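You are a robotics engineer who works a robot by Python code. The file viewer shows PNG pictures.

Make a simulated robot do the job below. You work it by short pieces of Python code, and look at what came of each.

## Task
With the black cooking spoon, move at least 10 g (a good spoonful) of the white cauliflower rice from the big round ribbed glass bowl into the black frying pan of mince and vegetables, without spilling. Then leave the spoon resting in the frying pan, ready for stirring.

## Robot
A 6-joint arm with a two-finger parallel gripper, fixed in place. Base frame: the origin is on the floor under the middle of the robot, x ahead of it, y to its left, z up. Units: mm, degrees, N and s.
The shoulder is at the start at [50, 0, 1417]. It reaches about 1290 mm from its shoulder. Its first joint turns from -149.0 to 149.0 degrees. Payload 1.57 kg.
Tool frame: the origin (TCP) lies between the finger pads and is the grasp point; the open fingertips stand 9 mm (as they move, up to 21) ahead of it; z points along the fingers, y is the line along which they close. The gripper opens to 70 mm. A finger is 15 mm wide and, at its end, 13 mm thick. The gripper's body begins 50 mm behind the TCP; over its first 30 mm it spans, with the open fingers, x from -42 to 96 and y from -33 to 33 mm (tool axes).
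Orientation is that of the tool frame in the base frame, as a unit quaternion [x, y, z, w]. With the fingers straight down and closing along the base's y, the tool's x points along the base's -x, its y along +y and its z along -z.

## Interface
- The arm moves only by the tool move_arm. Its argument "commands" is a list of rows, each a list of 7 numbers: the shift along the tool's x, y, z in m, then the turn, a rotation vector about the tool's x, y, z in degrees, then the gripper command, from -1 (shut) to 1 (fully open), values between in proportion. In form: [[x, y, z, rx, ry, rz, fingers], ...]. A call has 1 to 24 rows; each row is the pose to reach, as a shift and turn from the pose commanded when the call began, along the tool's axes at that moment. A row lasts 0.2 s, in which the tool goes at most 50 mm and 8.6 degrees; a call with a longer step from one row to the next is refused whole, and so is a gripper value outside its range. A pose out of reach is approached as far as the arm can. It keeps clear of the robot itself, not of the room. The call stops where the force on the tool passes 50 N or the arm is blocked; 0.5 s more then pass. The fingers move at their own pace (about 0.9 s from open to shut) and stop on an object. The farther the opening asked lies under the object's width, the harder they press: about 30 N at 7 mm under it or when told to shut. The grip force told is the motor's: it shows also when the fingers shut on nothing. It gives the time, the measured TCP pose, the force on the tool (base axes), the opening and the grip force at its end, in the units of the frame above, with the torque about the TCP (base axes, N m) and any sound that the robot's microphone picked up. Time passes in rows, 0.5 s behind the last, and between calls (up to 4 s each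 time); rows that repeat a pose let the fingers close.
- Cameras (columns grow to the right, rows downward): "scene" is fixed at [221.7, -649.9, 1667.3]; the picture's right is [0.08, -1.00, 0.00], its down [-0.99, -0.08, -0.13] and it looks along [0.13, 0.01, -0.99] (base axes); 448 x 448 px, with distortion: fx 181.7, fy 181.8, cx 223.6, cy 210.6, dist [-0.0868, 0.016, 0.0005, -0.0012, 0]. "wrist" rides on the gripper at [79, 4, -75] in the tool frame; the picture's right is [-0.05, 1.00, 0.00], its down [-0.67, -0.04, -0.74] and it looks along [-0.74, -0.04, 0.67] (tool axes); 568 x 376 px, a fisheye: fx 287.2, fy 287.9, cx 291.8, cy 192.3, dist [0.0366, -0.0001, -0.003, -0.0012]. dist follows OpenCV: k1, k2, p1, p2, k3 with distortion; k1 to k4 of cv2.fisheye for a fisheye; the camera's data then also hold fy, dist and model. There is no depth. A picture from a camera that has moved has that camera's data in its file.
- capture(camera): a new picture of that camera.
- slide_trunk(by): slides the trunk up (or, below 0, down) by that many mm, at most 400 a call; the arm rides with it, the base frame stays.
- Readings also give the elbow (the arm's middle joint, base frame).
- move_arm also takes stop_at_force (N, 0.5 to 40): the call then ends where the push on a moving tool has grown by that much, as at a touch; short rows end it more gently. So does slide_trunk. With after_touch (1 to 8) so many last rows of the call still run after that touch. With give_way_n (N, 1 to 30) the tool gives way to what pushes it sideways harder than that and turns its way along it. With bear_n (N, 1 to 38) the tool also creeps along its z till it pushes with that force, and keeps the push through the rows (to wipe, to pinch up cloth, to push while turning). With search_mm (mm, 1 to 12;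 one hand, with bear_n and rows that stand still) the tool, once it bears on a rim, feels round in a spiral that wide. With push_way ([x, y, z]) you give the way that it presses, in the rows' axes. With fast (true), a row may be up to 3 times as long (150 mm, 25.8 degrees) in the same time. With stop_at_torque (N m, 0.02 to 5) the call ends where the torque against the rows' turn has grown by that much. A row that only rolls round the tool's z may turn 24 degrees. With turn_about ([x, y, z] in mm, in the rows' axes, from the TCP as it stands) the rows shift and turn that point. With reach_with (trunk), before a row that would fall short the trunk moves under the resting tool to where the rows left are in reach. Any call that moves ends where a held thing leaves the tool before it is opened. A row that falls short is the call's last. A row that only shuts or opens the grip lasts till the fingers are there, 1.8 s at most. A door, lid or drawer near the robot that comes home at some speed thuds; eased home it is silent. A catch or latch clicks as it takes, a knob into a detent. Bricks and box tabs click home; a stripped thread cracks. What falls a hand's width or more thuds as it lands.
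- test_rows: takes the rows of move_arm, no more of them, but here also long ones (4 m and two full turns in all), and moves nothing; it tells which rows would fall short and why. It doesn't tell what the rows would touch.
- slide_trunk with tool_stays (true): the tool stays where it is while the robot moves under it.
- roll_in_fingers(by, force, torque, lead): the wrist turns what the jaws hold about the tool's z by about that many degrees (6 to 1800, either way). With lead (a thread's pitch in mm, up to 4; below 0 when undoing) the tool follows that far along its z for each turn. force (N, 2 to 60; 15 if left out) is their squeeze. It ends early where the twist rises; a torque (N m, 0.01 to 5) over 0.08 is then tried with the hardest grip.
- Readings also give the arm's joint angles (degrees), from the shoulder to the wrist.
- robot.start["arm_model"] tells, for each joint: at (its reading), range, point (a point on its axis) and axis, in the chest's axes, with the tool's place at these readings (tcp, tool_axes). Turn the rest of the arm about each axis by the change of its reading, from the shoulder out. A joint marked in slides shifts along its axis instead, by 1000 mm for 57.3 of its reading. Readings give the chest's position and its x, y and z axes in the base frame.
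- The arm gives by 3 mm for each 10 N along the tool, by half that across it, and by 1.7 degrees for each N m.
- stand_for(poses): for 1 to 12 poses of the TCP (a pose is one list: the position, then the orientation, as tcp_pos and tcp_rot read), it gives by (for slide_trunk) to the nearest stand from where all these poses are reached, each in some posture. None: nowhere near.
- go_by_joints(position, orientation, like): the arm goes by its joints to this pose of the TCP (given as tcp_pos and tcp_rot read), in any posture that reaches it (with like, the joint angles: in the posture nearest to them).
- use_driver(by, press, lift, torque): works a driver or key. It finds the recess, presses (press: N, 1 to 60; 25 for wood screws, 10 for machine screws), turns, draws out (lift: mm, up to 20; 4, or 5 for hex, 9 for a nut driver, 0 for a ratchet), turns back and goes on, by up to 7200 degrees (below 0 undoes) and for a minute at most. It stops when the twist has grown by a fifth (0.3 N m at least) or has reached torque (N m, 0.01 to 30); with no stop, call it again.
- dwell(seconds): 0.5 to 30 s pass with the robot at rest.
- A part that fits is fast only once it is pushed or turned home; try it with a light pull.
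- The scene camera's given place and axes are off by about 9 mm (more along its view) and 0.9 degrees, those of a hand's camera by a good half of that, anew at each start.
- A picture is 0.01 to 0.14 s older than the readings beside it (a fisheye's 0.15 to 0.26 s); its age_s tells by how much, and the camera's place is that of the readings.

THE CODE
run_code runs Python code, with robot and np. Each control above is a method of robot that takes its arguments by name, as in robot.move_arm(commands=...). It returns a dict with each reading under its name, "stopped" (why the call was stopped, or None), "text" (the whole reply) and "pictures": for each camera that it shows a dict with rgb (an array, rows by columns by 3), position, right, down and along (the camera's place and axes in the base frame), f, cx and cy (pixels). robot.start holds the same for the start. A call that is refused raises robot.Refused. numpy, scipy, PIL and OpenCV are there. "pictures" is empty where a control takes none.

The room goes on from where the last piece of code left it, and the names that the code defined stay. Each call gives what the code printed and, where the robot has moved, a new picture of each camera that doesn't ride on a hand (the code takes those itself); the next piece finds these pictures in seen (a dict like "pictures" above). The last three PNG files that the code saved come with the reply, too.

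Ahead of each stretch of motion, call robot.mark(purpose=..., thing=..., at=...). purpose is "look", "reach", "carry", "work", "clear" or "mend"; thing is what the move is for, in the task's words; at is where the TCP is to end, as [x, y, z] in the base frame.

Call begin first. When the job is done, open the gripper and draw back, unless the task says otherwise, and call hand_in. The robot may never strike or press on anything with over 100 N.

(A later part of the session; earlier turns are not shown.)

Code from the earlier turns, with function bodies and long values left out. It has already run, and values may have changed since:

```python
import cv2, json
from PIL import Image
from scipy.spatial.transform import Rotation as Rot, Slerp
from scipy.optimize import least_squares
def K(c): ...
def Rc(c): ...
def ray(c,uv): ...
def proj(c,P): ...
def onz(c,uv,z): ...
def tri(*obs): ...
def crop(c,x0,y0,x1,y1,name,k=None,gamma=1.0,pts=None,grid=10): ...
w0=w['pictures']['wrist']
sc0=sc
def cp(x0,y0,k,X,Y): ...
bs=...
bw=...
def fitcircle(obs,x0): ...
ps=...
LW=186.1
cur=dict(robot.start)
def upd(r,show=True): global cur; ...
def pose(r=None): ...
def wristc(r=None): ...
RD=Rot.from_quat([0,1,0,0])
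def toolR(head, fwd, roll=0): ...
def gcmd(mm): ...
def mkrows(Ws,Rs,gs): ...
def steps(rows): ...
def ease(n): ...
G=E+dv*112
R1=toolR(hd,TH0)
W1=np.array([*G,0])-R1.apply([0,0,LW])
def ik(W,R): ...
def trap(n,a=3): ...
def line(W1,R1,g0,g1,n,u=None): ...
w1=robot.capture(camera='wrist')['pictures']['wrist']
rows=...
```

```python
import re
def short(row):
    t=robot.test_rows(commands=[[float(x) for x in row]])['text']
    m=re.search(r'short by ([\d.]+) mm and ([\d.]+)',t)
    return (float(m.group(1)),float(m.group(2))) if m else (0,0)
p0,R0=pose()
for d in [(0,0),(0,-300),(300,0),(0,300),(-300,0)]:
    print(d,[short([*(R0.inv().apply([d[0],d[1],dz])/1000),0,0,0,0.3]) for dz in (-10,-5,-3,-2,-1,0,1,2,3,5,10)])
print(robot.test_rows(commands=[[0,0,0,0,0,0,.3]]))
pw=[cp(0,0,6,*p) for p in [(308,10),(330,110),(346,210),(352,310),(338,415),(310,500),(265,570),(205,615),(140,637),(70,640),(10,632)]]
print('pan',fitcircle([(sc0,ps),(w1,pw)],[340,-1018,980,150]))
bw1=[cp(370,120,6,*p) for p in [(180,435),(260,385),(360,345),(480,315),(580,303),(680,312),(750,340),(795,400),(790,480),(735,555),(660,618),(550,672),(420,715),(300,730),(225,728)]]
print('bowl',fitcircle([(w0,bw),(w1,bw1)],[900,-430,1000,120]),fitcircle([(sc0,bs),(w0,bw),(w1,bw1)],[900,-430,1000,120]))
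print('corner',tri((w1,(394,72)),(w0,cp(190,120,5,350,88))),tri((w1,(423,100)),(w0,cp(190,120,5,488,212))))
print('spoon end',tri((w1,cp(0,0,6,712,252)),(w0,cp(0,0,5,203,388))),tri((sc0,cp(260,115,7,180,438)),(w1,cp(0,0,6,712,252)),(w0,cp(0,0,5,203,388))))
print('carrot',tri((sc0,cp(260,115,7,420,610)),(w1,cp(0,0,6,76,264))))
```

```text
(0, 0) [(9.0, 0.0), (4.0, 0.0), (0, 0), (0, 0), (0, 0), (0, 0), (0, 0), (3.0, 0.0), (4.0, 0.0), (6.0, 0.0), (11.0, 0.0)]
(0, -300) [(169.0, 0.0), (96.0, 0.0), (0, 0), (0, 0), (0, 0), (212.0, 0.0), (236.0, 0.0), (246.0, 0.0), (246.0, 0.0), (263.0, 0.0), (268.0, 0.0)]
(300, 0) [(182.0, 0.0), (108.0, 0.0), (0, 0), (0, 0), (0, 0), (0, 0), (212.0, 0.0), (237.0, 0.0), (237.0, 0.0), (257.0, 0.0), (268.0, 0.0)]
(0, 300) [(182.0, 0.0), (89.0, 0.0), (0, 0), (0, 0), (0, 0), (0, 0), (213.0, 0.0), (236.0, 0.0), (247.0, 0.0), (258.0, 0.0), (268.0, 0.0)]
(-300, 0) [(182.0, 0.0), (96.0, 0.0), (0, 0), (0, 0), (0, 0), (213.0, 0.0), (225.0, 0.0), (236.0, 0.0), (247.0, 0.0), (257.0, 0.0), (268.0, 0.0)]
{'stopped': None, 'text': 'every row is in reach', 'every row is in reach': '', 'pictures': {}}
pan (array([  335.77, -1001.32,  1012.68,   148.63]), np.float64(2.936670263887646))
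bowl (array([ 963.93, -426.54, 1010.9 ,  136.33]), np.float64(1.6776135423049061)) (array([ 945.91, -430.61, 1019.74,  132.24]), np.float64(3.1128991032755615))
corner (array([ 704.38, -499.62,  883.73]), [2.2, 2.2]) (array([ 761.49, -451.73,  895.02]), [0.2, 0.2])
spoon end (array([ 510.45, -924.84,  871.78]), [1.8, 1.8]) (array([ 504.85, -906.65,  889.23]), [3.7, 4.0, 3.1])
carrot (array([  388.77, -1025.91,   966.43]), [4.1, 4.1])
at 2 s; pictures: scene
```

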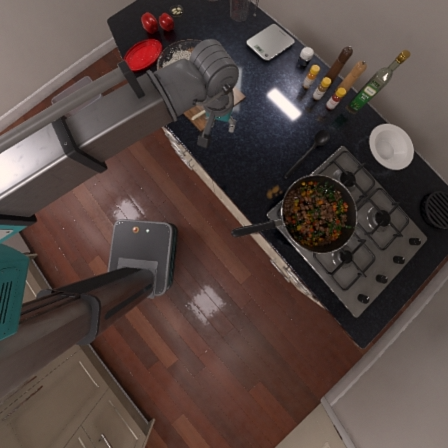

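```python
def mkrows(Ws,Rs,gs,dzs=None):
    p0,R0=pose();W0=wristc();rows=[]
    if dzs is None: dzs=np.zeros(len(Ws))
    for W,R,g,dz in zip(Ws,Rs,gs,dzs):
        p=np.array([W[0],W[1],W0[2]+dz])+R.apply([0,0,LW])
        rows.append([*(R0.inv().apply(p-p0)/1000),*(R0.inv()*R).as_rotvec(degrees=True),g])
    return [[float(x) for x in r] for r in rows]
def okrows(rows): return 'fall short' not in robot.test_rows(commands=rows)['text']
def window(W,R,lo=-5,hi=4,st=.25):
    ok=[dz for dz in np.arange(lo,hi+.01,st) if okrows(mkrows([W],[R],[0],[dz]))]
    return (min(ok),max(ok)) if ok else None
import time
t0=time.time()
W0=wristc();R0=pose()[1];sl=Slerp([0,1],Rot.concatenate([R0,R1]))
for x in [0,.25,.5,1]:
    print(x,window(W0+(W1-W0)*x,sl(x)))
print(time.time()-t0)
for dz in [-2.5,-2,-1.75,-1.5,-1.25,-1,-.5]:
  for n in [16,24]:
    u=trap(n,3)
    rows=mkrows([W0+(W1-W0)*x for x in u],[sl(min(x,1)) for x in u],[gcmd(46)]*n,[dz]*n)
    print(dz,n,robot.test_rows(commands=rows)['text'][:120])
```

```text
0 (np.float64(-4.0), np.float64(1.75))
0.25 (np.float64(-5.0), np.float64(-0.25))
0.5 (np.float64(-4.5), np.float64(-0.75))
1 (np.float64(-5.0), np.float64(-3.0))
40.00111103057861
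-2.5 16 every row is in reach
-2.5 24 would fall short: row 16 (row 16: the arm can't take that pose from this posture; short by 9.0 mm and 1.0 degrees; anoth
-2 16 would fall short: row 14, 15, 16 (row 14: the arm can't take that pose from this posture; short by 9.0 mm and 1.0 degree
-2 24 would fall short: row 16, 17, 18, 19, 21 (row 16: the arm can't take that pose from this posture; short by 18.0 mm and 1
-1.75 16 would fall short: row 14, 15, 16 (row 14: the arm can't take that pose from this posture; short by 18.0 mm and 1.0 degre
-1.75 24 would fall short: row 14, 16, 17, 18, 19, 21 (row 14: the arm can't take that pose from this posture; short by 9.0 mm an
-1.5 16 would fall short: row 14, 15, 16 (row 14: the arm can't take that pose from this posture; short by 27.0 mm and 2.0 degre
-1.5 24 would fall short: row 14, 15, 16, 17, 18, 19, 21, 22, 23, 24 (row 14: the arm can't take that pose from this posture; sh
-1.25 16 would fall short: row 14, 15, 16 (row 14: the arm can't take that pose from this posture; short by 27.0 mm and 2.0 degre
-1.25 24 would fall short: row 14, 15, 16, 17, 18, 19, 20, 21, 22, 23, 24 (row 14: the arm can't take that pose from this posture
-1 16 would fall short: row 13, 14, 15, 16 (row 13: the arm can't take that pose from this posture; short by 9.0 mm and 1.0 de
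-1 24 would fall short: row 14, 15, 16, 17, 18, 19, 20, 21, 22, 23, 24 (row 14: the arm can't take that pose from this posture
-0.5 16 would fall short: row 13, 14, 15, 16 (row 13: the arm can't take that pose from this posture; short by 27.0 mm and 2.0 d
-0.5 24 would fall short: row 13, 14, 15, 16, 17, 18, 19, 20, 21, 22, 23, 24 (row 13: the arm can't take that pose from this pos
at 2 s; pictures: scene
```

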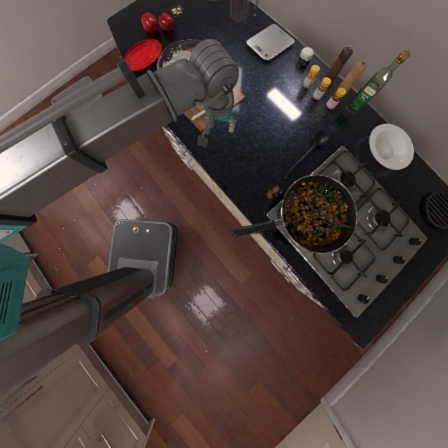

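```python
print(cur['text'])
am=robot.start['arm_model']
def fk(q):
    p=np.array(am['tcp'],float);R=Rot.from_matrix(np.array(am['tool_axes']).T)
    for i in range(6,-1,-1):
        d=q[i]-am['at'][i];a=np.array(am['axis'][i],float)
        if not a.any(): continue
        if am['slides'][i]: p=p+a*d*1000/57.3
        else:
            r=Rot.from_rotvec(a*np.radians(d));c=np.array(am['point'][i]);p=c+r.apply(p-c);R=r*R
    return p,R
p,R=fk(cur['joint angles']);print(p+cur['chest position'],(pose()[1]*R.inv()).as_rotvec(degrees=True))
sl0=Slerp([0,1],Rot.concatenate([RD,R1]));u6=trap(15,4)[5]
Wst=wristc(robot.start)
print(u6,Wst+(W1-Wst)*u6,(sl0(u6)*pose()[1].inv()).as_rotvec(degrees=True))
def edge(W,R,a,b,n=4):
    # a ok, b not
    for i in range(n):
        m=(a+b)/2
        if okrows(mkrows([W],[R],[0],[m])): a=m
        else: b=m
    return (a+b)/2
t0=time.time()
for d in [(0,-300),(300,0),(0,300),(-300,0)]:
    W=W0+[d[0],d[1],0];print(d,edge(W,R0,-2,-8),edge(W,R0,-2,4))
print(edge(W1,R1,-4,-10),time.time()-t0)
```

```text
t: 1.7
tcp_pos: [512.5, -615.9, 1231.7]
tcp_rot: [0.114, 0.992, -0.017, 0.053]
contact_force: [1.1, -0.8, 0.2]
wrist_torque: [-0.03, -0.01, 0.03]
opening: 45.5
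grip_force: 0.1
joint angles: [53.9, 0.0, 8.4, 7.3, 3.1, -84.4, -41.0]
elbow: [435.5, -525.6, 1415.7]
out of reach, approached as far as the arm can: row 6 (row 6: the arm can't take that pose from this posture; short by 13.0 mm and 1.0 degrees)
joints allow a turn about the tool's z of: [210.0, -130.0]
trunk travel left (down, up): [-912.0, 58.0]
chest position: [0.2, 1.2, 1417.3]
chest axes: [[1.0, 0.0002, 0.0], [-0.0002, 1.0, -0.0005], [0.0, 0.0005, 1.0]]
[ 513.16 -616.65 1232.56] [ 0.08 -0.01 -0.06]
0.37172949980603925 [ 497.27 -618.08  955.68] [-0.24 -0.35 -0.73]
(0, -300) -3.6875 -0.6875
(300, 0) -3.3125 0.8125
(0, 300) -3.3125 0.4375
(-300, 0) -3.6875 -0.3125
-5.3125 10.683974742889404
at 2 s; pictures: scene
```

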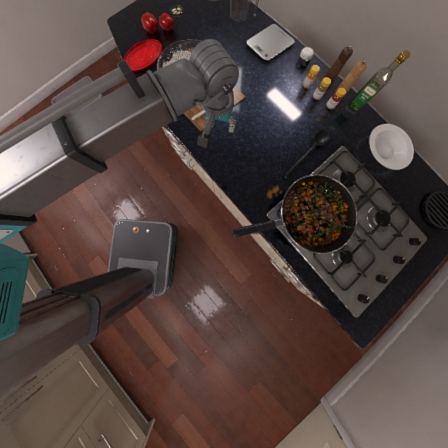

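```python
n=14;u=trap(n,4)
rows=mkrows([W0+(W1-W0)*x for x in u],[sl(min(x,1)) for x in u],[gcmd(46)]*n,-1.4-2.0*u)
print(steps(rows));t=robot.test_rows(commands=rows)['text'];print(t)
if 'fall short' not in t:
    robot.mark(purpose='reach',thing='black cooking spoon',at=[float(G[0]),float(G[1]),908])
    upd(robot.move_arm(commands=rows))
    w2=robot.capture(camera='wrist')['pictures']['wrist']
    print(wristc(),W1,cur['chest axes'])
    crop(w2,0,0,568,376,'a.png',k=2,gamma=.7,grid=20)
    if np.linalg.norm(wristc()[:2]-W1[:2])<20:
        upd(robot.slide_trunk(by=-215))
        w3=robot.capture(camera='wrist')['pictures']['wrist']
        crop(w3,0,0,568,376,'b.png',k=2,gamma=.7,grid=20)
```

```text
(np.float64(34.5), np.float64(2.5))
every row is in reach
{'t': 3.4, 'stopped': None, 'tcp_pos': [546.7, -750.4, 1233.6], 'tcp_rot': [0.188, 0.978, -0.029, 0.089], 'contact_force': [-0.3, -0.6, 0.5], 'wrist_torque': [-0.04, -0.05, -0.01], 'opening': 45.5, 'grip_force': 0.1, 'joint angles': [57.6, 0.0, 11.7, 10.7, 5.2, -80.6, -36.1], 'chest position': [0.2, 1.0, 1417.3]}
  >> out of reach, approached as far as the arm can: row 6 (row 6: the arm can't take that pose from this posture; short by 12.0 mm and 1.0 degrees)
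  >> joints allow a turn about the tool's z of: [200.0, -130.0]
[ 516.35 -733.63 1416.44] [ 546.23 -939.17  176.99] [[1.0, 0.0002, 0.0], [-0.0002, 1.0, -0.0003], [0.0, 0.0003, 1.0]]
at 3 s; pictures: scene, a.png
```

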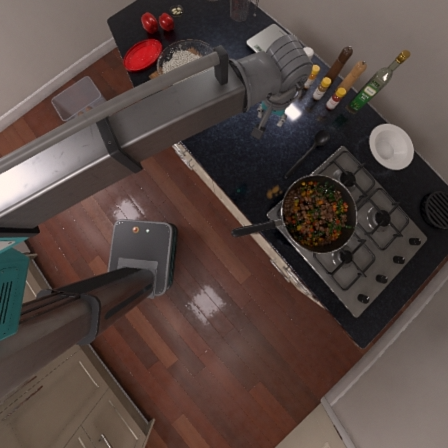

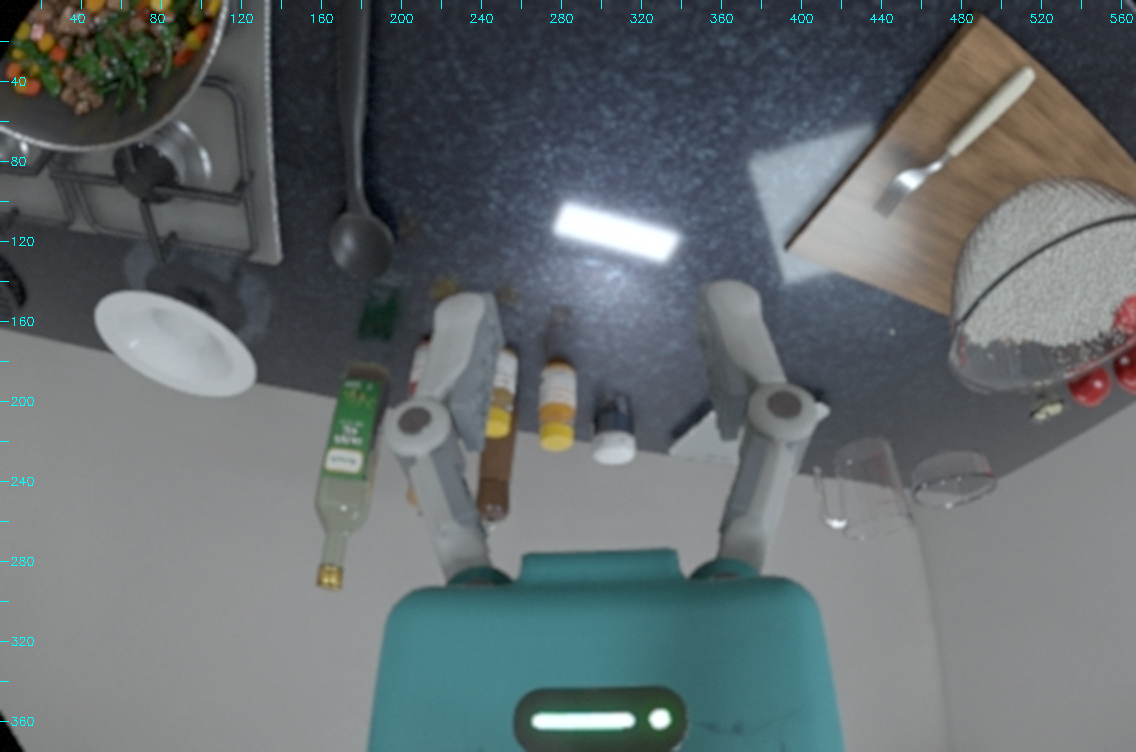

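```python
W0=wristc();R0=pose()[1];sl=Slerp([0,1],Rot.concatenate([R0,R1]))
def tst(rows):
    t=robot.test_rows(commands=rows)['text']
    if 'fall short' not in t: return 'ok'
    return re.search(r'short: row ([\d, ]+)',t).group(1)+'|'+re.search(r'short by ([\d.]+)',t).group(1)
print([ (dz,tst(mkrows([W0],[R0],[0],[dz]))) for dz in np.arange(-6,5,.5)])
for n in [10,20]:
  u=np.arange(1,n+1)/n
  for dz in np.arange(-6,2.1,.5):
    print(n,dz,tst(mkrows([W0+(W1-W0)*x for x in u],[sl(min(x,1)) for x in u],[0]*n,[dz]*n)))
```

```text
[(np.float64(-6.0), '1 |5.0'), (np.float64(-5.5), '1 |4.0'), (np.float64(-5.0), '1 |4.0'), (np.float64(-4.5), '1 |3.0'), (np.float64(-4.0), 'ok'), (np.float64(-3.5), 'ok'), (np.float64(-3.0), 'ok'), (np.float64(-2.5), 'ok'), (np.float64(-2.0), 'ok'), (np.float64(-1.5), 'ok'), (np.float64(-1.0), 'ok'), (np.float64(-0.5), 'ok'), (np.float64(0.0), 'ok'), (np.float64(0.5), 'ok'), (np.float64(1.0), 'ok'), (np.float64(1.5), 'ok'), (np.float64(2.0), '1 |3.0'), (np.float64(2.5), '1 |4.0'), (np.float64(3.0), '1 |4.0'), (np.float64(3.5), '1 |5.0'), (np.float64(4.0), '1 |5.0'), (np.float64(4.5), '1 |6.0')]
10 -6.0 1, 2, 3, 4, 5, 6, 7, 8, 9, 10 |12.0
10 -5.5 1, 2, 3, 4, 5, 6, 7, 9 |12.0
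10 -5.0 1, 3, 5, 6, 7 |11.0
10 -4.5 1 |11.0
10 -4.0 ok
10 -3.5 ok
10 -3.0 ok
10 -2.5 ok
10 -2.0 ok
10 -1.5 ok
10 -1.0 ok
10 -0.5 8 |12.0
10 0.0 4, 8, 10 |11.0
10 0.5 2, 4, 7, 8, 9, 10 |11.0
10 1.0 1, 2, 3, 4, 6, 7, 8, 9, 10 |10.0
10 1.5 1, 2, 3, 4, 5, 6, 7, 8, 9, 10 |11.0
10 2.0 1, 2, 3, 4, 5, 6, 7, 8, 9, 10 |12.0
20 -6.0 1, 2, 3, 4, 5, 6, 7, 8, 9, 10, 11 |7.0
20 -5.5 1, 2, 3, 4, 5, 6, 7, 9 |7.0
20 -5.0 1, 2, 3, 5, 6 |7.0
20 -4.5 1 |7.0
20 -4.0 1 |6.0
20 -3.5 ok
20 -3.0 ok
20 -2.5 16, 17, 18, 19 |12.0
20 -2.0 14, 15, 16, 17, 18, 19 |12.0
20 -1.5 14, 15, 16, 17, 18, 19, 20 |12.0
20 -1.0 13, 14, 15, 16, 17, 18, 19, 20 |12.0
20 -0.5 8, 11, 12, 13, 14, 15, 16, 17, 18, 19, 20 |12.0
20 0.0 4, 8, 10, 11, 12, 13, 14, 15, 16, 17, 18, 19, 20 |11.0
20 0.5 2, 4, 6, 7, 8, 9, 10, 11, 12, 13, 14, 15, 16, 17, 18, 19, 20 |11.0
20 1.0 2, 3, 4, 5, 6, 7, 8, 9, 10, 11, 12, 13, 14, 15, 16, 17, 18, 19, 20 |11.0
20 1.5 1, 2, 3, 4, 5, 6, 7, 8, 9, 10, 11, 12, 13, 14, 15, 16, 17, 18, 19, 20 |6.0
20 2.0 1, 2, 3, 4, 5, 6, 7, 8, 9, 10, 11, 12, 13, 14, 15, 16, 17, 18, 19, 20 |7.0
at 3 s; pictures: scene
```

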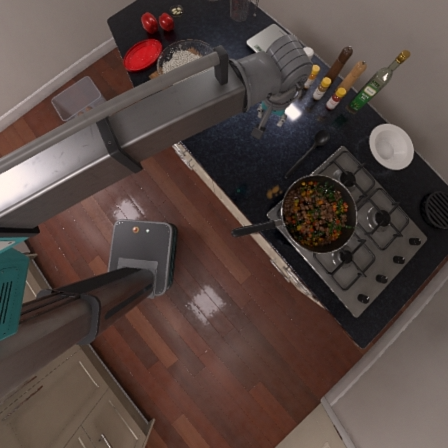

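```python
n=20;u=np.arange(1,n+1)/n
for dz in [-5,-4,-3,0,1,2]:
    print('still',dz,tst(mkrows([W0]*n,[R0]*n,[0]*n,[dz]*n)))
for dz in [-5,-4,-3,-2,-1,0,1]:
    print('shift',dz,tst(mkrows([W0+(W1-W0)*x for x in u],[R0]*n,[0]*n,[dz]*n)))
for dz in [-5,-4,-3,-2,-1,0,1]:
    print('turn',dz,tst(mkrows([W0]*n,[sl(min(x,1)) for x in u],[0]*n,[dz]*n)))
uu=np.r_[np.zeros(10),np.arange(1,11)/10]
for dz in [-5,-4,-3,-2,-1,0,1]:
    print('late',dz,tst(mkrows([W0+(W1-W0)*x for x in uu],[sl(min(x,1)) for x in uu],[0]*n,[dz]*n)))
```

```text
still -5 1, 2 |4.0
still -4 ok
still -3 ok
still 0 ok
still 1 ok
still 2 1, 2, 3, 4, 5, 6, 7, 8, 9, 10, 11, 12, 13, 14, 15, 16, 17, 18, 19, 20 |3.0
shift -5 1, 2, 3, 5, 6 |7.0
shift -4 1 |5.0
shift -3 ok
shift -2 14, 15, 16, 17, 18, 19 |11.0
shift -1 12, 13, 14, 15, 16, 17, 18, 19, 20 |11.0
shift 0 4, 8, 9, 10, 11, 12, 13, 14, 15, 16, 17, 18, 19, 20 |10.0
shift 1 2, 3, 4, 5, 6, 7, 8, 9, 10, 11, 12, 13, 14, 15, 16, 17, 18, 19, 20 |10.0
turn -5 1 |4.0
turn -4 ok
turn -3 ok
turn -2 ok
turn -1 14, 15, 16, 17, 18, 19 |3.0
turn 0 7, 8, 9, 10, 11, 12, 13, 14, 15, 16, 17, 18, 19, 20 |3.0
turn 1 2, 3, 4, 5, 6, 7, 8, 9, 10, 11, 12, 13, 14, 15, 16, 17, 18, 19, 20 |3.0
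late -5 1, 2 |4.0
late -4 ok
late -3 16, 17, 18, 19 |12.0
late -2 14, 15, 16, 17, 18, 19 |12.0
late -1 14, 15, 16, 17, 18, 19, 20 |23.0
late 0 13, 14, 15, 16, 17, 18, 19, 20 |12.0
late 1 11, 12, 13, 14, 15, 16, 17, 18, 19, 20 |11.0
at 3 s; pictures: scene
```

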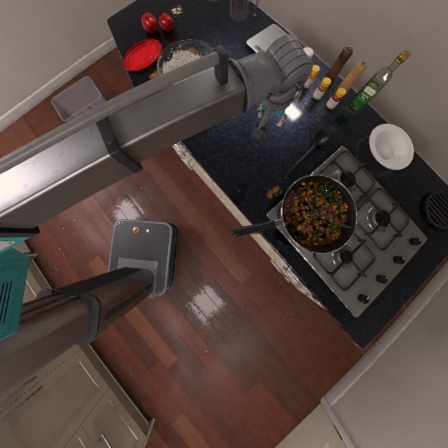

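```python
def failset(rows):
    t=robot.test_rows(commands=rows)['text']
    if 'fall short' not in t: return set()
    return set(int(x) for x in re.search(r'short: row ([\d, ]+)',t).group(1).replace(',',' ').split())
def wmap(Ws,Rs,dzs=np.arange(-9,3.1,.5)):
    n=len(Ws);ok=np.ones((len(dzs),n),bool)
    for i,dz in enumerate(dzs):
        for k in failset(mkrows(Ws,Rs,[0]*n,[dz]*n)): ok[i,k-1]=False
    lo=np.array([dzs[ok[:,k]].min() if ok[:,k].any() else np.nan for k in range(n)]);hi=np.array([dzs[ok[:,k]].max() if ok[:,k].any() else np.nan for k in range(n)])
    return lo,hi
np.set_printoptions(linewidth=200)
t0=time.time()
for nm,d in [('1mm',[1,0,0]),('4mm',[4,0,0]),('12mm x',[12,0,0]),('12mm -x',[-12,0,0]),('12mm +y',[0,12,0])]:
    lo,hi=wmap([W0+np.array(d)*k for k in range(1,25)],[R0]*24)
    print(nm,time.time()-t0);print(lo);print(hi)
    if time.time()-t0>150: break
```

```text
1mm 11.224521160125732
[-4.  -4.5 -5.  -5.  -4.5 -5.  -5.  -5.5 -5.5 -5.5 -5.5 -6.  -6.  -6.5 -6.5 -7.  -7.  -7.  -6.5 -6.5 -7.  -6.5 -6.5 -6.5]
[ 1.5  0.5  0.5  0.   0.   0.   0.  -0.5  0.  -0.5 -0.5 -0.5 -1.  -1.  -1.  -2.  -1.5 -1.5 -1.5 -1.  -1.5 -1.  -1.5 -1.5]
4mm 22.26208209991455
[-3.5 -4.5 -4.5 -5.  -4.5 -4.5 -5.  -5.  -5.  -5.  -5.  -5.5 -6.  -6.5 -6.5 -7.  -6.5 -6.5 -6.5 -6.  -6.5 -6.  -6.  -6.5]
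[ 1.   0.5  0.   0.   0.   0.  -0.5 -0.5 -0.5 -0.5 -0.5 -1.  -1.  -1.5 -1.5 -2.  -2.  -2.  -2.  -1.5 -2.  -1.5 -1.5 -1.5]
12mm x 35.802594900131226
[-3.5 -4.5 -4.5 -4.5 -4.5 -4.5 -4.5 -5.  -4.5 -5.  -5.  -5.5 -6.  -7.5 -7.  -8.5 -7.5 -7.  -6.5 -6.  -7.  -6.5 -6.5 -7. ]
[ 1.   0.   0.5  0.   1.   0.5  0.  -0.5  0.  -0.5 -0.5 -1.  -1.5 -2.  -2.  -2.5 -2.5 -2.5 -2.5 -1.5 -2.  -1.5 -1.5 -2. ]
12mm -x 48.699748277664185
[-3.5 -4.5 -4.5 -4.5 -4.5 -4.5 -4.5 -5.  -5.  -5.  -5.  -5.5 -6.5 -7.5 -7.  -9.  -8.  -7.5 -7.5 -6.5 -7.5 -7.  -7.  -7.5]
[ 1.   0.   0.5  0.   0.5  0.5  0.  -0.5  0.  -1.  -0.5 -1.  -1.5 -2.5 -2.  -3.  -2.5 -2.5 -2.5 -2.  -2.5 -2.  -2.  -2. ]
12mm +y 62.273231983184814
[-3.5 -4.5 -4.5 -4.5 -4.  -4.5 -4.5 -5.  -4.5 -5.  -5.  -5.  -6.  -7.  -6.5 -8.  -7.  -7.  -6.5 -5.5 -7.  -6.  -6.5 -6.5]
[ 1.   0.   0.5  0.   1.   0.5  0.  -0.5  0.   0.  -0.5 -0.5 -1.  -2.  -1.5 -2.5 -2.  -2.  -2.  -1.  -1.5 -1.  -1.5 -1.5]
at 3 s; pictures: scene
```

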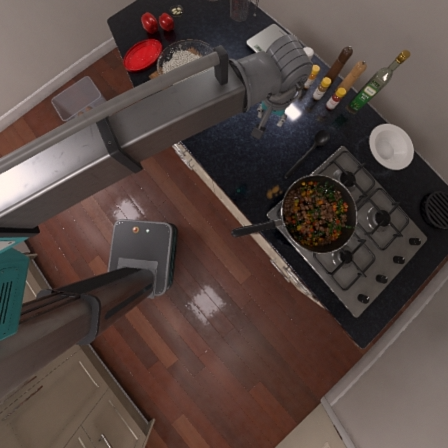

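```python
def like(W,R):
    j=ik(W,R);e=(j[1]-479.6)*57.3/1000
    d=cur['joint angles'][2]-cur['joint angles'][3]
    a=min(e/2+d/2,17.9)
    return [float(x) for x in [j[0],0,a,e-a,j[2],j[3],j[4]]]
def gj(W,R,dz=0):
    p=np.array([W[0],W[1],wristc()[2]+dz])+R.apply([0,0,LW])
    t0=cur['t']
    r=upd(robot.go_by_joints(position=[float(x) for x in p],orientation=[float(x) for x in R.as_quat()],like=like(W,R)))
    print('took',r['t']-t0,'err',pose()[0]-p,(pose()[1]*R.inv()).as_rotvec(degrees=True))
    return r
print(like(W1,R1))
robot.mark(purpose='reach',thing='black cooking spoon',at=[float(G[0]),float(G[1]),908])
gj(W1,R1)
w3=robot.capture(camera='wrist')['pictures']['wrist']
crop(w3,0,0,568,376,'a.png',k=2,gamma=.7,grid=20)
if np.linalg.norm(wristc()[:2]-W1[:2])<20:
    upd(robot.slide_trunk(by=-215))
    w4=robot.capture(camera='wrist')['pictures']['wrist']
    crop(w4,0,0,568,376,'b.png',k=2,gamma=.7,grid=20)
```

```text
[62.149335522134834, 0.0, 17.191785025924425, 16.191785025924425, 7.717265319335488, -73.68854829171123, -25.756964527296088]
{'t': 5.1, 'stopped': None, 'tcp_pos': [592.4, -974.1, 1239.6], 'tcp_rot': [0.318, 0.935, -0.05, 0.149], 'contact_force': [-0.2, -0.9, -0.6], 'wrist_torque': [0.0, 0.02, 0.01], 'opening': 45.5, 'grip_force': 0.1, 'joint angles': [62.2, 0.0, 17.1, 16.2, 7.8, -73.6, -25.7], 'chest position': [-0.1, -0.0, 1417.8]}
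took 1.6999999999999997 err [0.54 0.08 0.15] [ 0.01 -0.11 -0.06]
{'t': 8.0, 'stopped': None, 'tcp_pos': [592.6, -973.8, 1024.6], 'tcp_rot': [0.318, 0.935, -0.051, 0.15], 'contact_force': [-0.3, -0.2, -0.7], 'wrist_torque': [-0.01, -0.03, -0.01], 'opening': 45.5, 'grip_force': 0.1, 'joint angles': [62.2, 0.0, 17.1, 16.2, 7.8, -73.5, -25.7], 'chest position': [1.1, -0.4, 1202.3]}
at 8 s; pictures: scene, a.png, b.png
```

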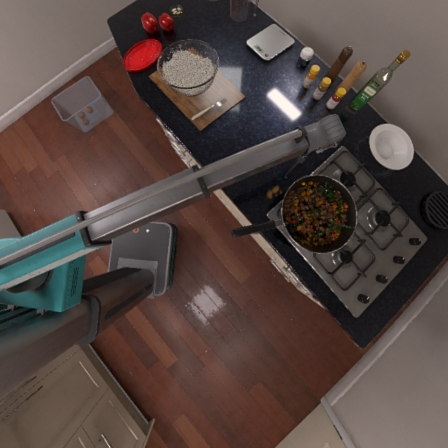

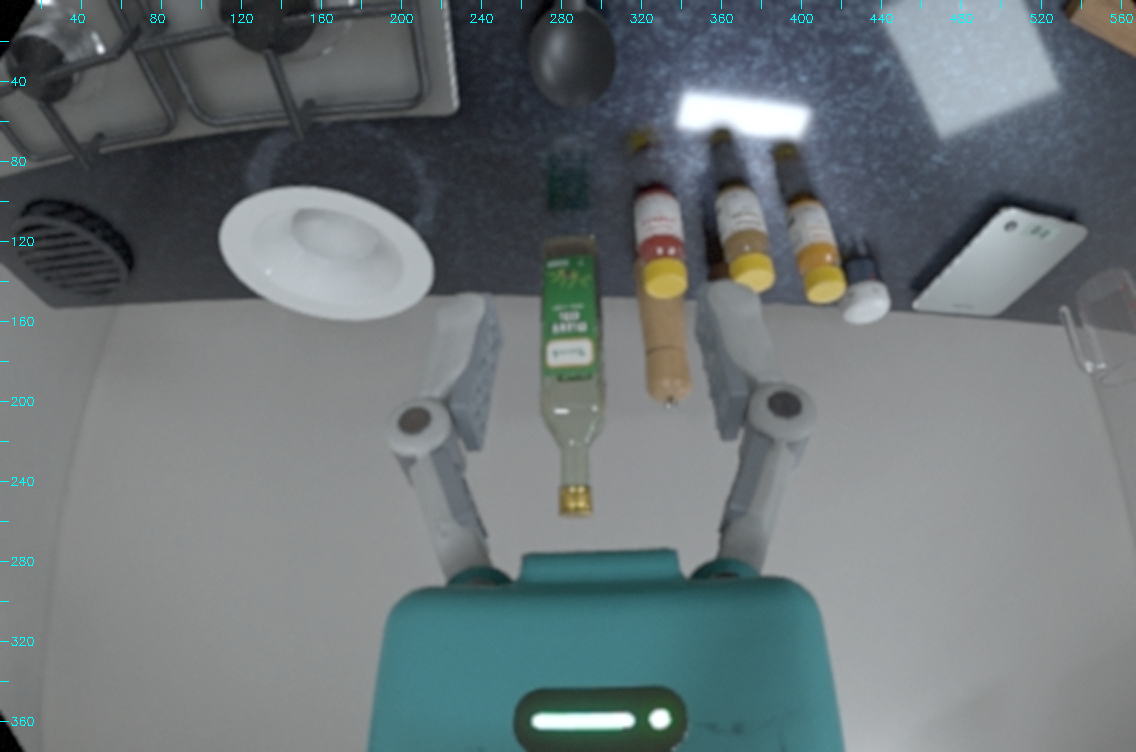

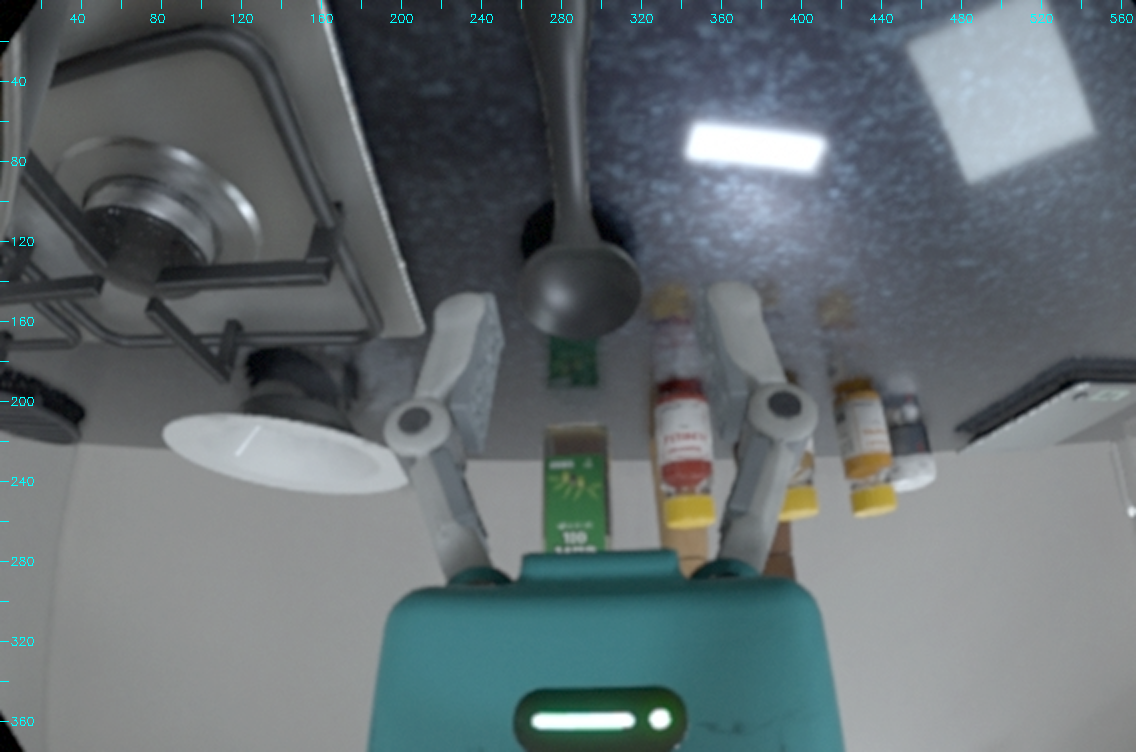

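```python
cams=dict(sc=sc0,w0=w0,w1=w1,w2=w2,w3=w3,w4=w4)
LM={
'bc1':dict(sc=(200.4,130.4),w0=(259.5,137.1),w1=(394,72),w2=(490,8)),
'bc2':dict(sc=cp(140,30,9,948,598),w1=(307,173),w2=(393.5,124),w3=(537,10)),
'fork':dict(sc=cp(140,30,9,468,803),w0=cp(190,120,5,488,212),w1=(423,100),w2=(516,34)),
'mill1':dict(sc=(363.5,62),w0=(49,277),w1=(143,272),w3=(334,202)),
'mill2':dict(sc=(349,47),w0=(75,290),w1=(174,281),w2=(246,262)),
'oil':dict(sc=(403,56),w0=(6,292),w1=(98,298),w2=(164,288),w3=(287,250)),
'btn':dict(sc=(266,55),w1=(296,235),w3=(505,113)),
'hob':dict(sc=cp(260,115,7,578,218),w0=cp(0,0,5,66,812),w1=(86,155),w2=(140,131),w3=(228,56),w4=(211,166)),
'cap3':dict(sc=(314,69),w0=(103,261),w2=(278,218),w3=(412,142),w4=(436,250)),
'cap1':dict(sc=(340.5,92.5),w0=(53,239),w1=(144,230),w3=(332,138),w4=(344,255)),
}
def montage(names,fn,r=12,k=7,gamma=.7):
    cs=list(cams);S=(2*r+1)*k
    out=np.zeros((S*len(names),S*len(cs),3),np.uint8)
    for i,nm in enumerate(names):
        for j,c in enumerate(cs):
            if c not in LM[nm]: continue
            u,v=LM[nm][c]
            M=np.array([[1/k,0,u-S/2/k],[0,1/k,v-S/2/k]])
            p=cv2.warpAffine(cams[c]['rgb'],M,(S,S),flags=cv2.INTER_CUBIC|cv2.WARP_INVERSE_MAP)
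            p=((p/255.)**gamma*255).astype(np.uint8)
            cv2.drawMarker(p,(S//2,S//2),(255,0,255),cv2.MARKER_CROSS,9,1);cv2.putText(p,nm+' '+c,(2,12),0,.4,(0,255,255),1)
            out[i*S:(i+1)*S,j*S:(j+1)*S]=p
    Image.fromarray(out).save(fn)
N=list(LM);montage(N[:5],'a.png');montage(N[5:],'b.png')
crop(w4,180,0,420,240,'c.png',k=5,gamma=.6)
```

```text
at 8 s; pictures: a.png, b.png, c.png
```

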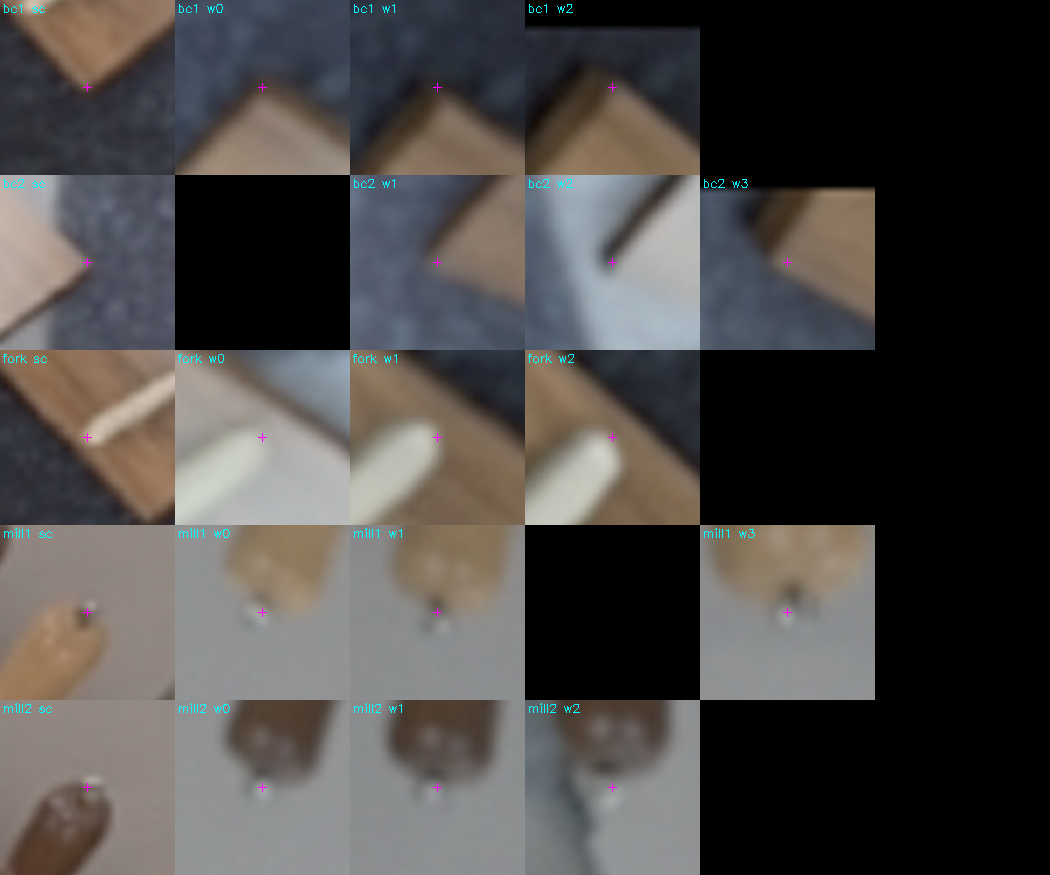

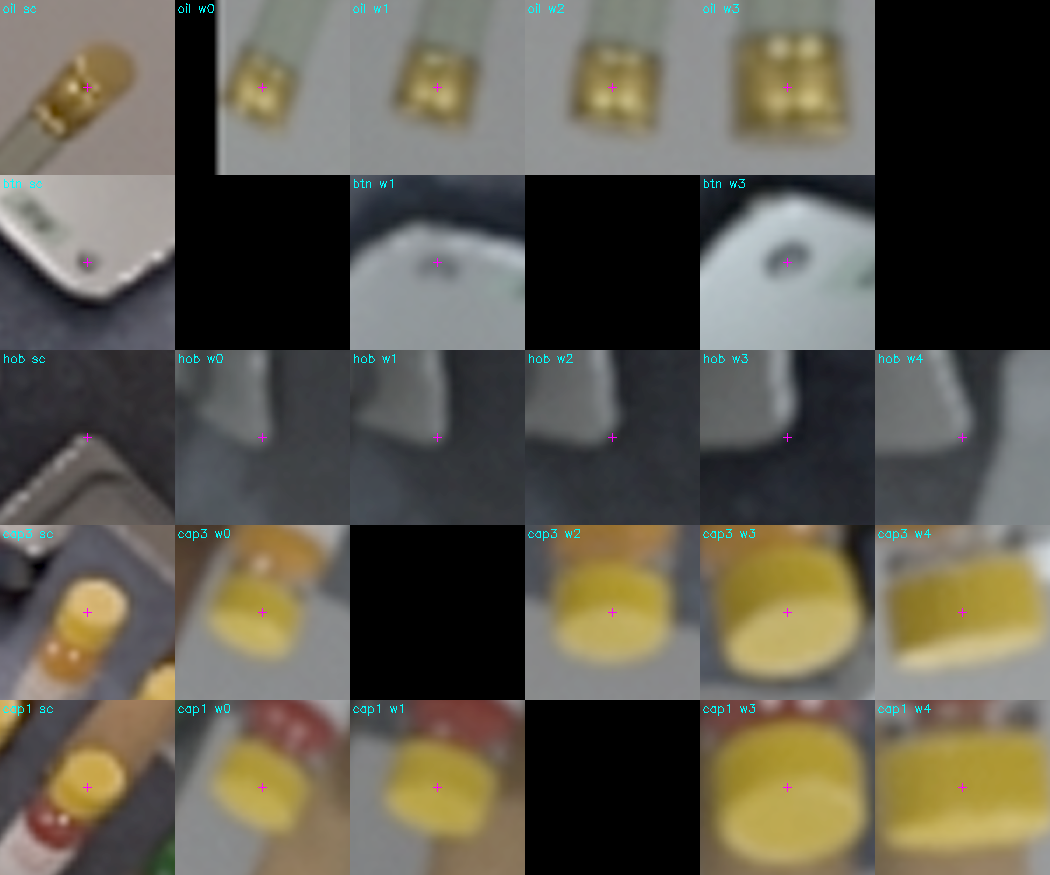

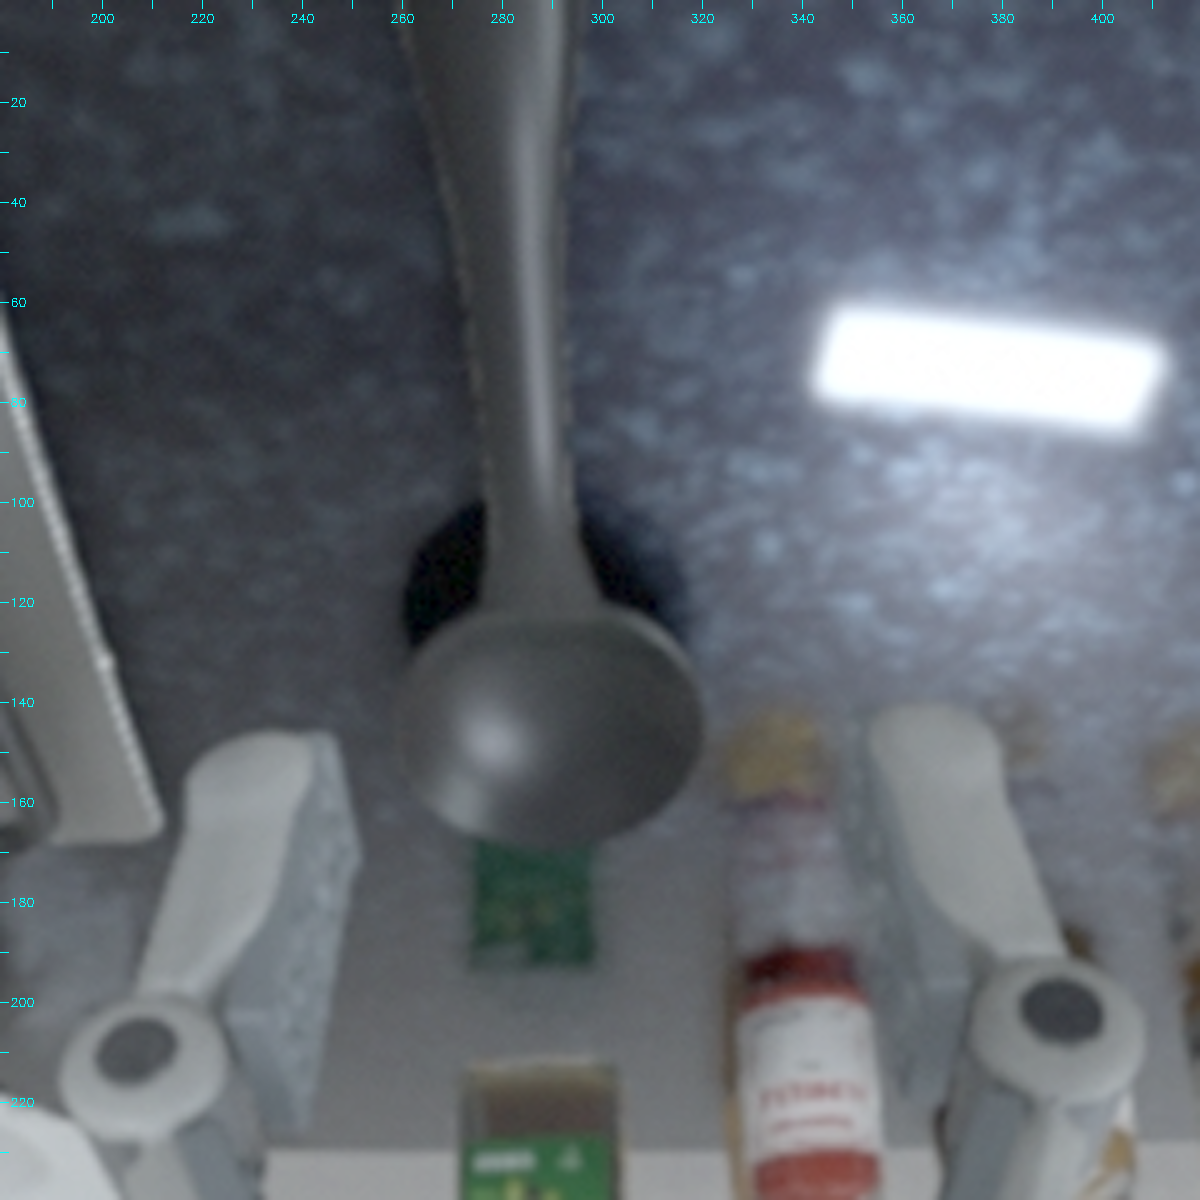

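```python
adj={('bc1','sc'):(0,0.3),('bc1','w0'):(0,.5),('bc1','w1'):(.5,.6),('bc1','w2'):(.4,-.5),
('bc2','sc'):(.5,0),('bc2','w1'):(-1,0),('bc2','w2'):(-.3,.8),('bc2','w3'):(-2.2,-.3),
('fork','sc'):(0,.5),('fork','w1'):(-.3,-.5),('fork','w2'):(-.3,0),
('mill1','sc'):(.5,-.6),('mill1','w0'):(-.2,.3),('mill1','w1'):(.3,1.3),('mill1','w3'):(.3,.3),
('mill2','sc'):(.8,-.6),('mill2','w0'):(0,.2),('mill2','w1'):(-.3,.4),('mill2','w2'):(-.1,1.4),
('oil','sc'):(2.9,-2.9),('oil','w0'):(-1.4,4.7),('oil','w1'):(-.8,4.9),('oil','w2'):(0,5.7),('oil','w3'):(.5,6.6),
('btn','w1'):(0,.7),('btn','w3'):(0,-.4),
('hob','w0'):(.2,0),('hob','w1'):(.4,0),('hob','w3'):(0,-.8),('hob','w4'):(.2,.2),
('cap3','sc'):(1.2,-1.1),('cap3','w0'):(-1.5,3),('cap3','w2'):(-.1,3.3),('cap3','w3'):(.7,3.4),('cap3','w4'):(1.1,5.5),
('cap1','sc'):(.8,-1.3),('cap1','w0'):(-1.1,2.6),('cap1','w1'):(0,3.1),('cap1','w3'):(.6,4.7),('cap1','w4'):(.8,6.2)}
for (a,b),d in adj.items(): LM[a][b]=tuple(np.add(LM[a][b],d))
p_s,R_s=pose(robot.start)
p4,R4=pose()
camT_pos=R4.inv().apply(w4['position']-p4);camT_R=R4.inv().as_matrix()@Rc(w4)
print(camT_pos,camT_R)
wT=dict(w4);wT['position']=camT_pos;wT['right'],wT['down'],wT['along']=camT_R.T
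def corr(c,x):
    d=dict(c);Rm=Rc(c);d['position']=np.array(c['position'])+Rm@x[:3]
    Rn=Rm@Rot.from_rotvec(x[3:6],degrees=True).as_matrix();d['right'],d['down'],d['along']=Rn.T;return d
sym=[(cp(180,0,5,136,1052),cp(180,0,5,1062,1011)),((344/2-.25,459/2-.25),(858/2-.25,436/2-.25))]
P0=np.array([tri(*[(cams[c],uv) for c,uv in LM[n].items()])[0] for n in N])
def res(x):
    r=list(x[:3]/3)+list(x[3:6]/.35)+list(x[6:9]/[5,5,9])+list(x[9:12]/.55)
    cc={k:corr(c,x[6:12] if k=='sc' else x[:6]) for k,c in cams.items()}
    for i,n in enumerate(N):
        for c,uv in LM[n].items(): r+=list((proj(cc[c],x[18+3*i:21+3*i])[0]-uv)/.5)
    t=corr(wT,x[:6])
    for i,(a,b) in enumerate(sym):
        q=x[12+3*i:15+3*i];r+=list((proj(t,q*[1,-1,1])[0]-a)/.5)+list((proj(t,q)[0]-b)/.5)
    r+=[(x[12]-x[15])/.1,(x[16]-x[13]-(69.6-45.5)/2)/.3]
    return np.array(r)
s=least_squares(res,np.r_[np.zeros(12),10,30,-20,10,42,-15,P0.ravel()],loss='soft_l1')
XW=s.x[:6];XS=s.x[6:12];print(XW,XS,s.x[12:18],np.sqrt(np.mean(s.fun[12:]**2))*.5)
for i,n in enumerate(N): print(n,s.x[18+3*i:21+3*i])
C={k:corr(c,XS if k=='sc' else XW) for k,c in cams.items()};WT=corr(wT,XW)
print('spot2',tri((C['sc'],cp(260,115,7,145,541)),(C['w0'],cp(0,0,5,165,218)),(C['w1'],cp(0,0,6,628,14))))
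print('spot3',tri((C['sc'],cp(260,115,7,114,558)),(C['w0'],cp(0,0,5,184,168))))
print('spoon end',tri((C['sc'],cp(260,115,7,180,440)),(C['w1'],cp(0,0,6,712,244)),(C['w0'],cp(0,0,5,203,382))))
print('pan',fitcircle([(C['sc'],ps),(C['w1'],pw)],[340,-1018,980,150]))
print('bowl',fitcircle([(C['sc'],bs),(C['w0'],bw),(C['w1'],bw1)],[900,-430,1000,120]))
print('carrot',tri((C['sc'],cp(260,115,7,420,610)),(C['w1'],cp(0,0,6,76,264))))
crop(w3,240,0,330,70,'a.png',k=10,gamma=.55);crop(w2,130,0,230,150,'b.png',k=7,gamma=.55)
```

```text
[ 78.43   3.71 -76.26] [[-0.05 -0.67 -0.74]
 [ 1.   -0.04 -0.04]
 [ 0.   -0.74  0.67]]
[-1.16 -2.78 -9.11  0.23 -0.57  0.49] [ -2.2    4.86 -14.44  -0.08   0.04   0.54] [  8.55  33.9  -15.65   8.55  45.94 -24.01] 0.6524886488426023
bc1 [ 686.49 -502.    900.94]
bc2 [ 891.47 -703.78  901.99]
fork [ 741.6  -456.87  908.29]
mill1 [  989.35 -1202.46  1065.66]
mill2 [ 1057.89 -1137.81  1069.73]
oil [  899.41 -1255.65  1185.38]
btn [1149.37 -803.28  913.33]
hob [  677.55 -1185.27   896.64]
cap3 [ 1003.08 -1013.42   996.58]
cap1 [  890.77 -1131.68   996.77]
spot2 (array([ 422.9 , -886.98,  893.14]), [0.8, 1.4, 1.8])
spot3 (array([ 410.13, -866.88,  892.07]), [1.0, 1.0])
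spoon end (array([ 490.21, -907.87,  891.89]), [2.9, 1.4, 1.9])
pan (array([  323.97, -1008.08,  1009.64,   150.47]), np.float64(0.6987221820125968))
bowl (array([ 960.17, -432.6 , 1010.55,  137.42]), np.float64(2.023717675633307))
carrot (array([  376.15, -1029.87,   966.55]), [0.3, 0.3])
at 8 s; pictures: a.png, b.png
```

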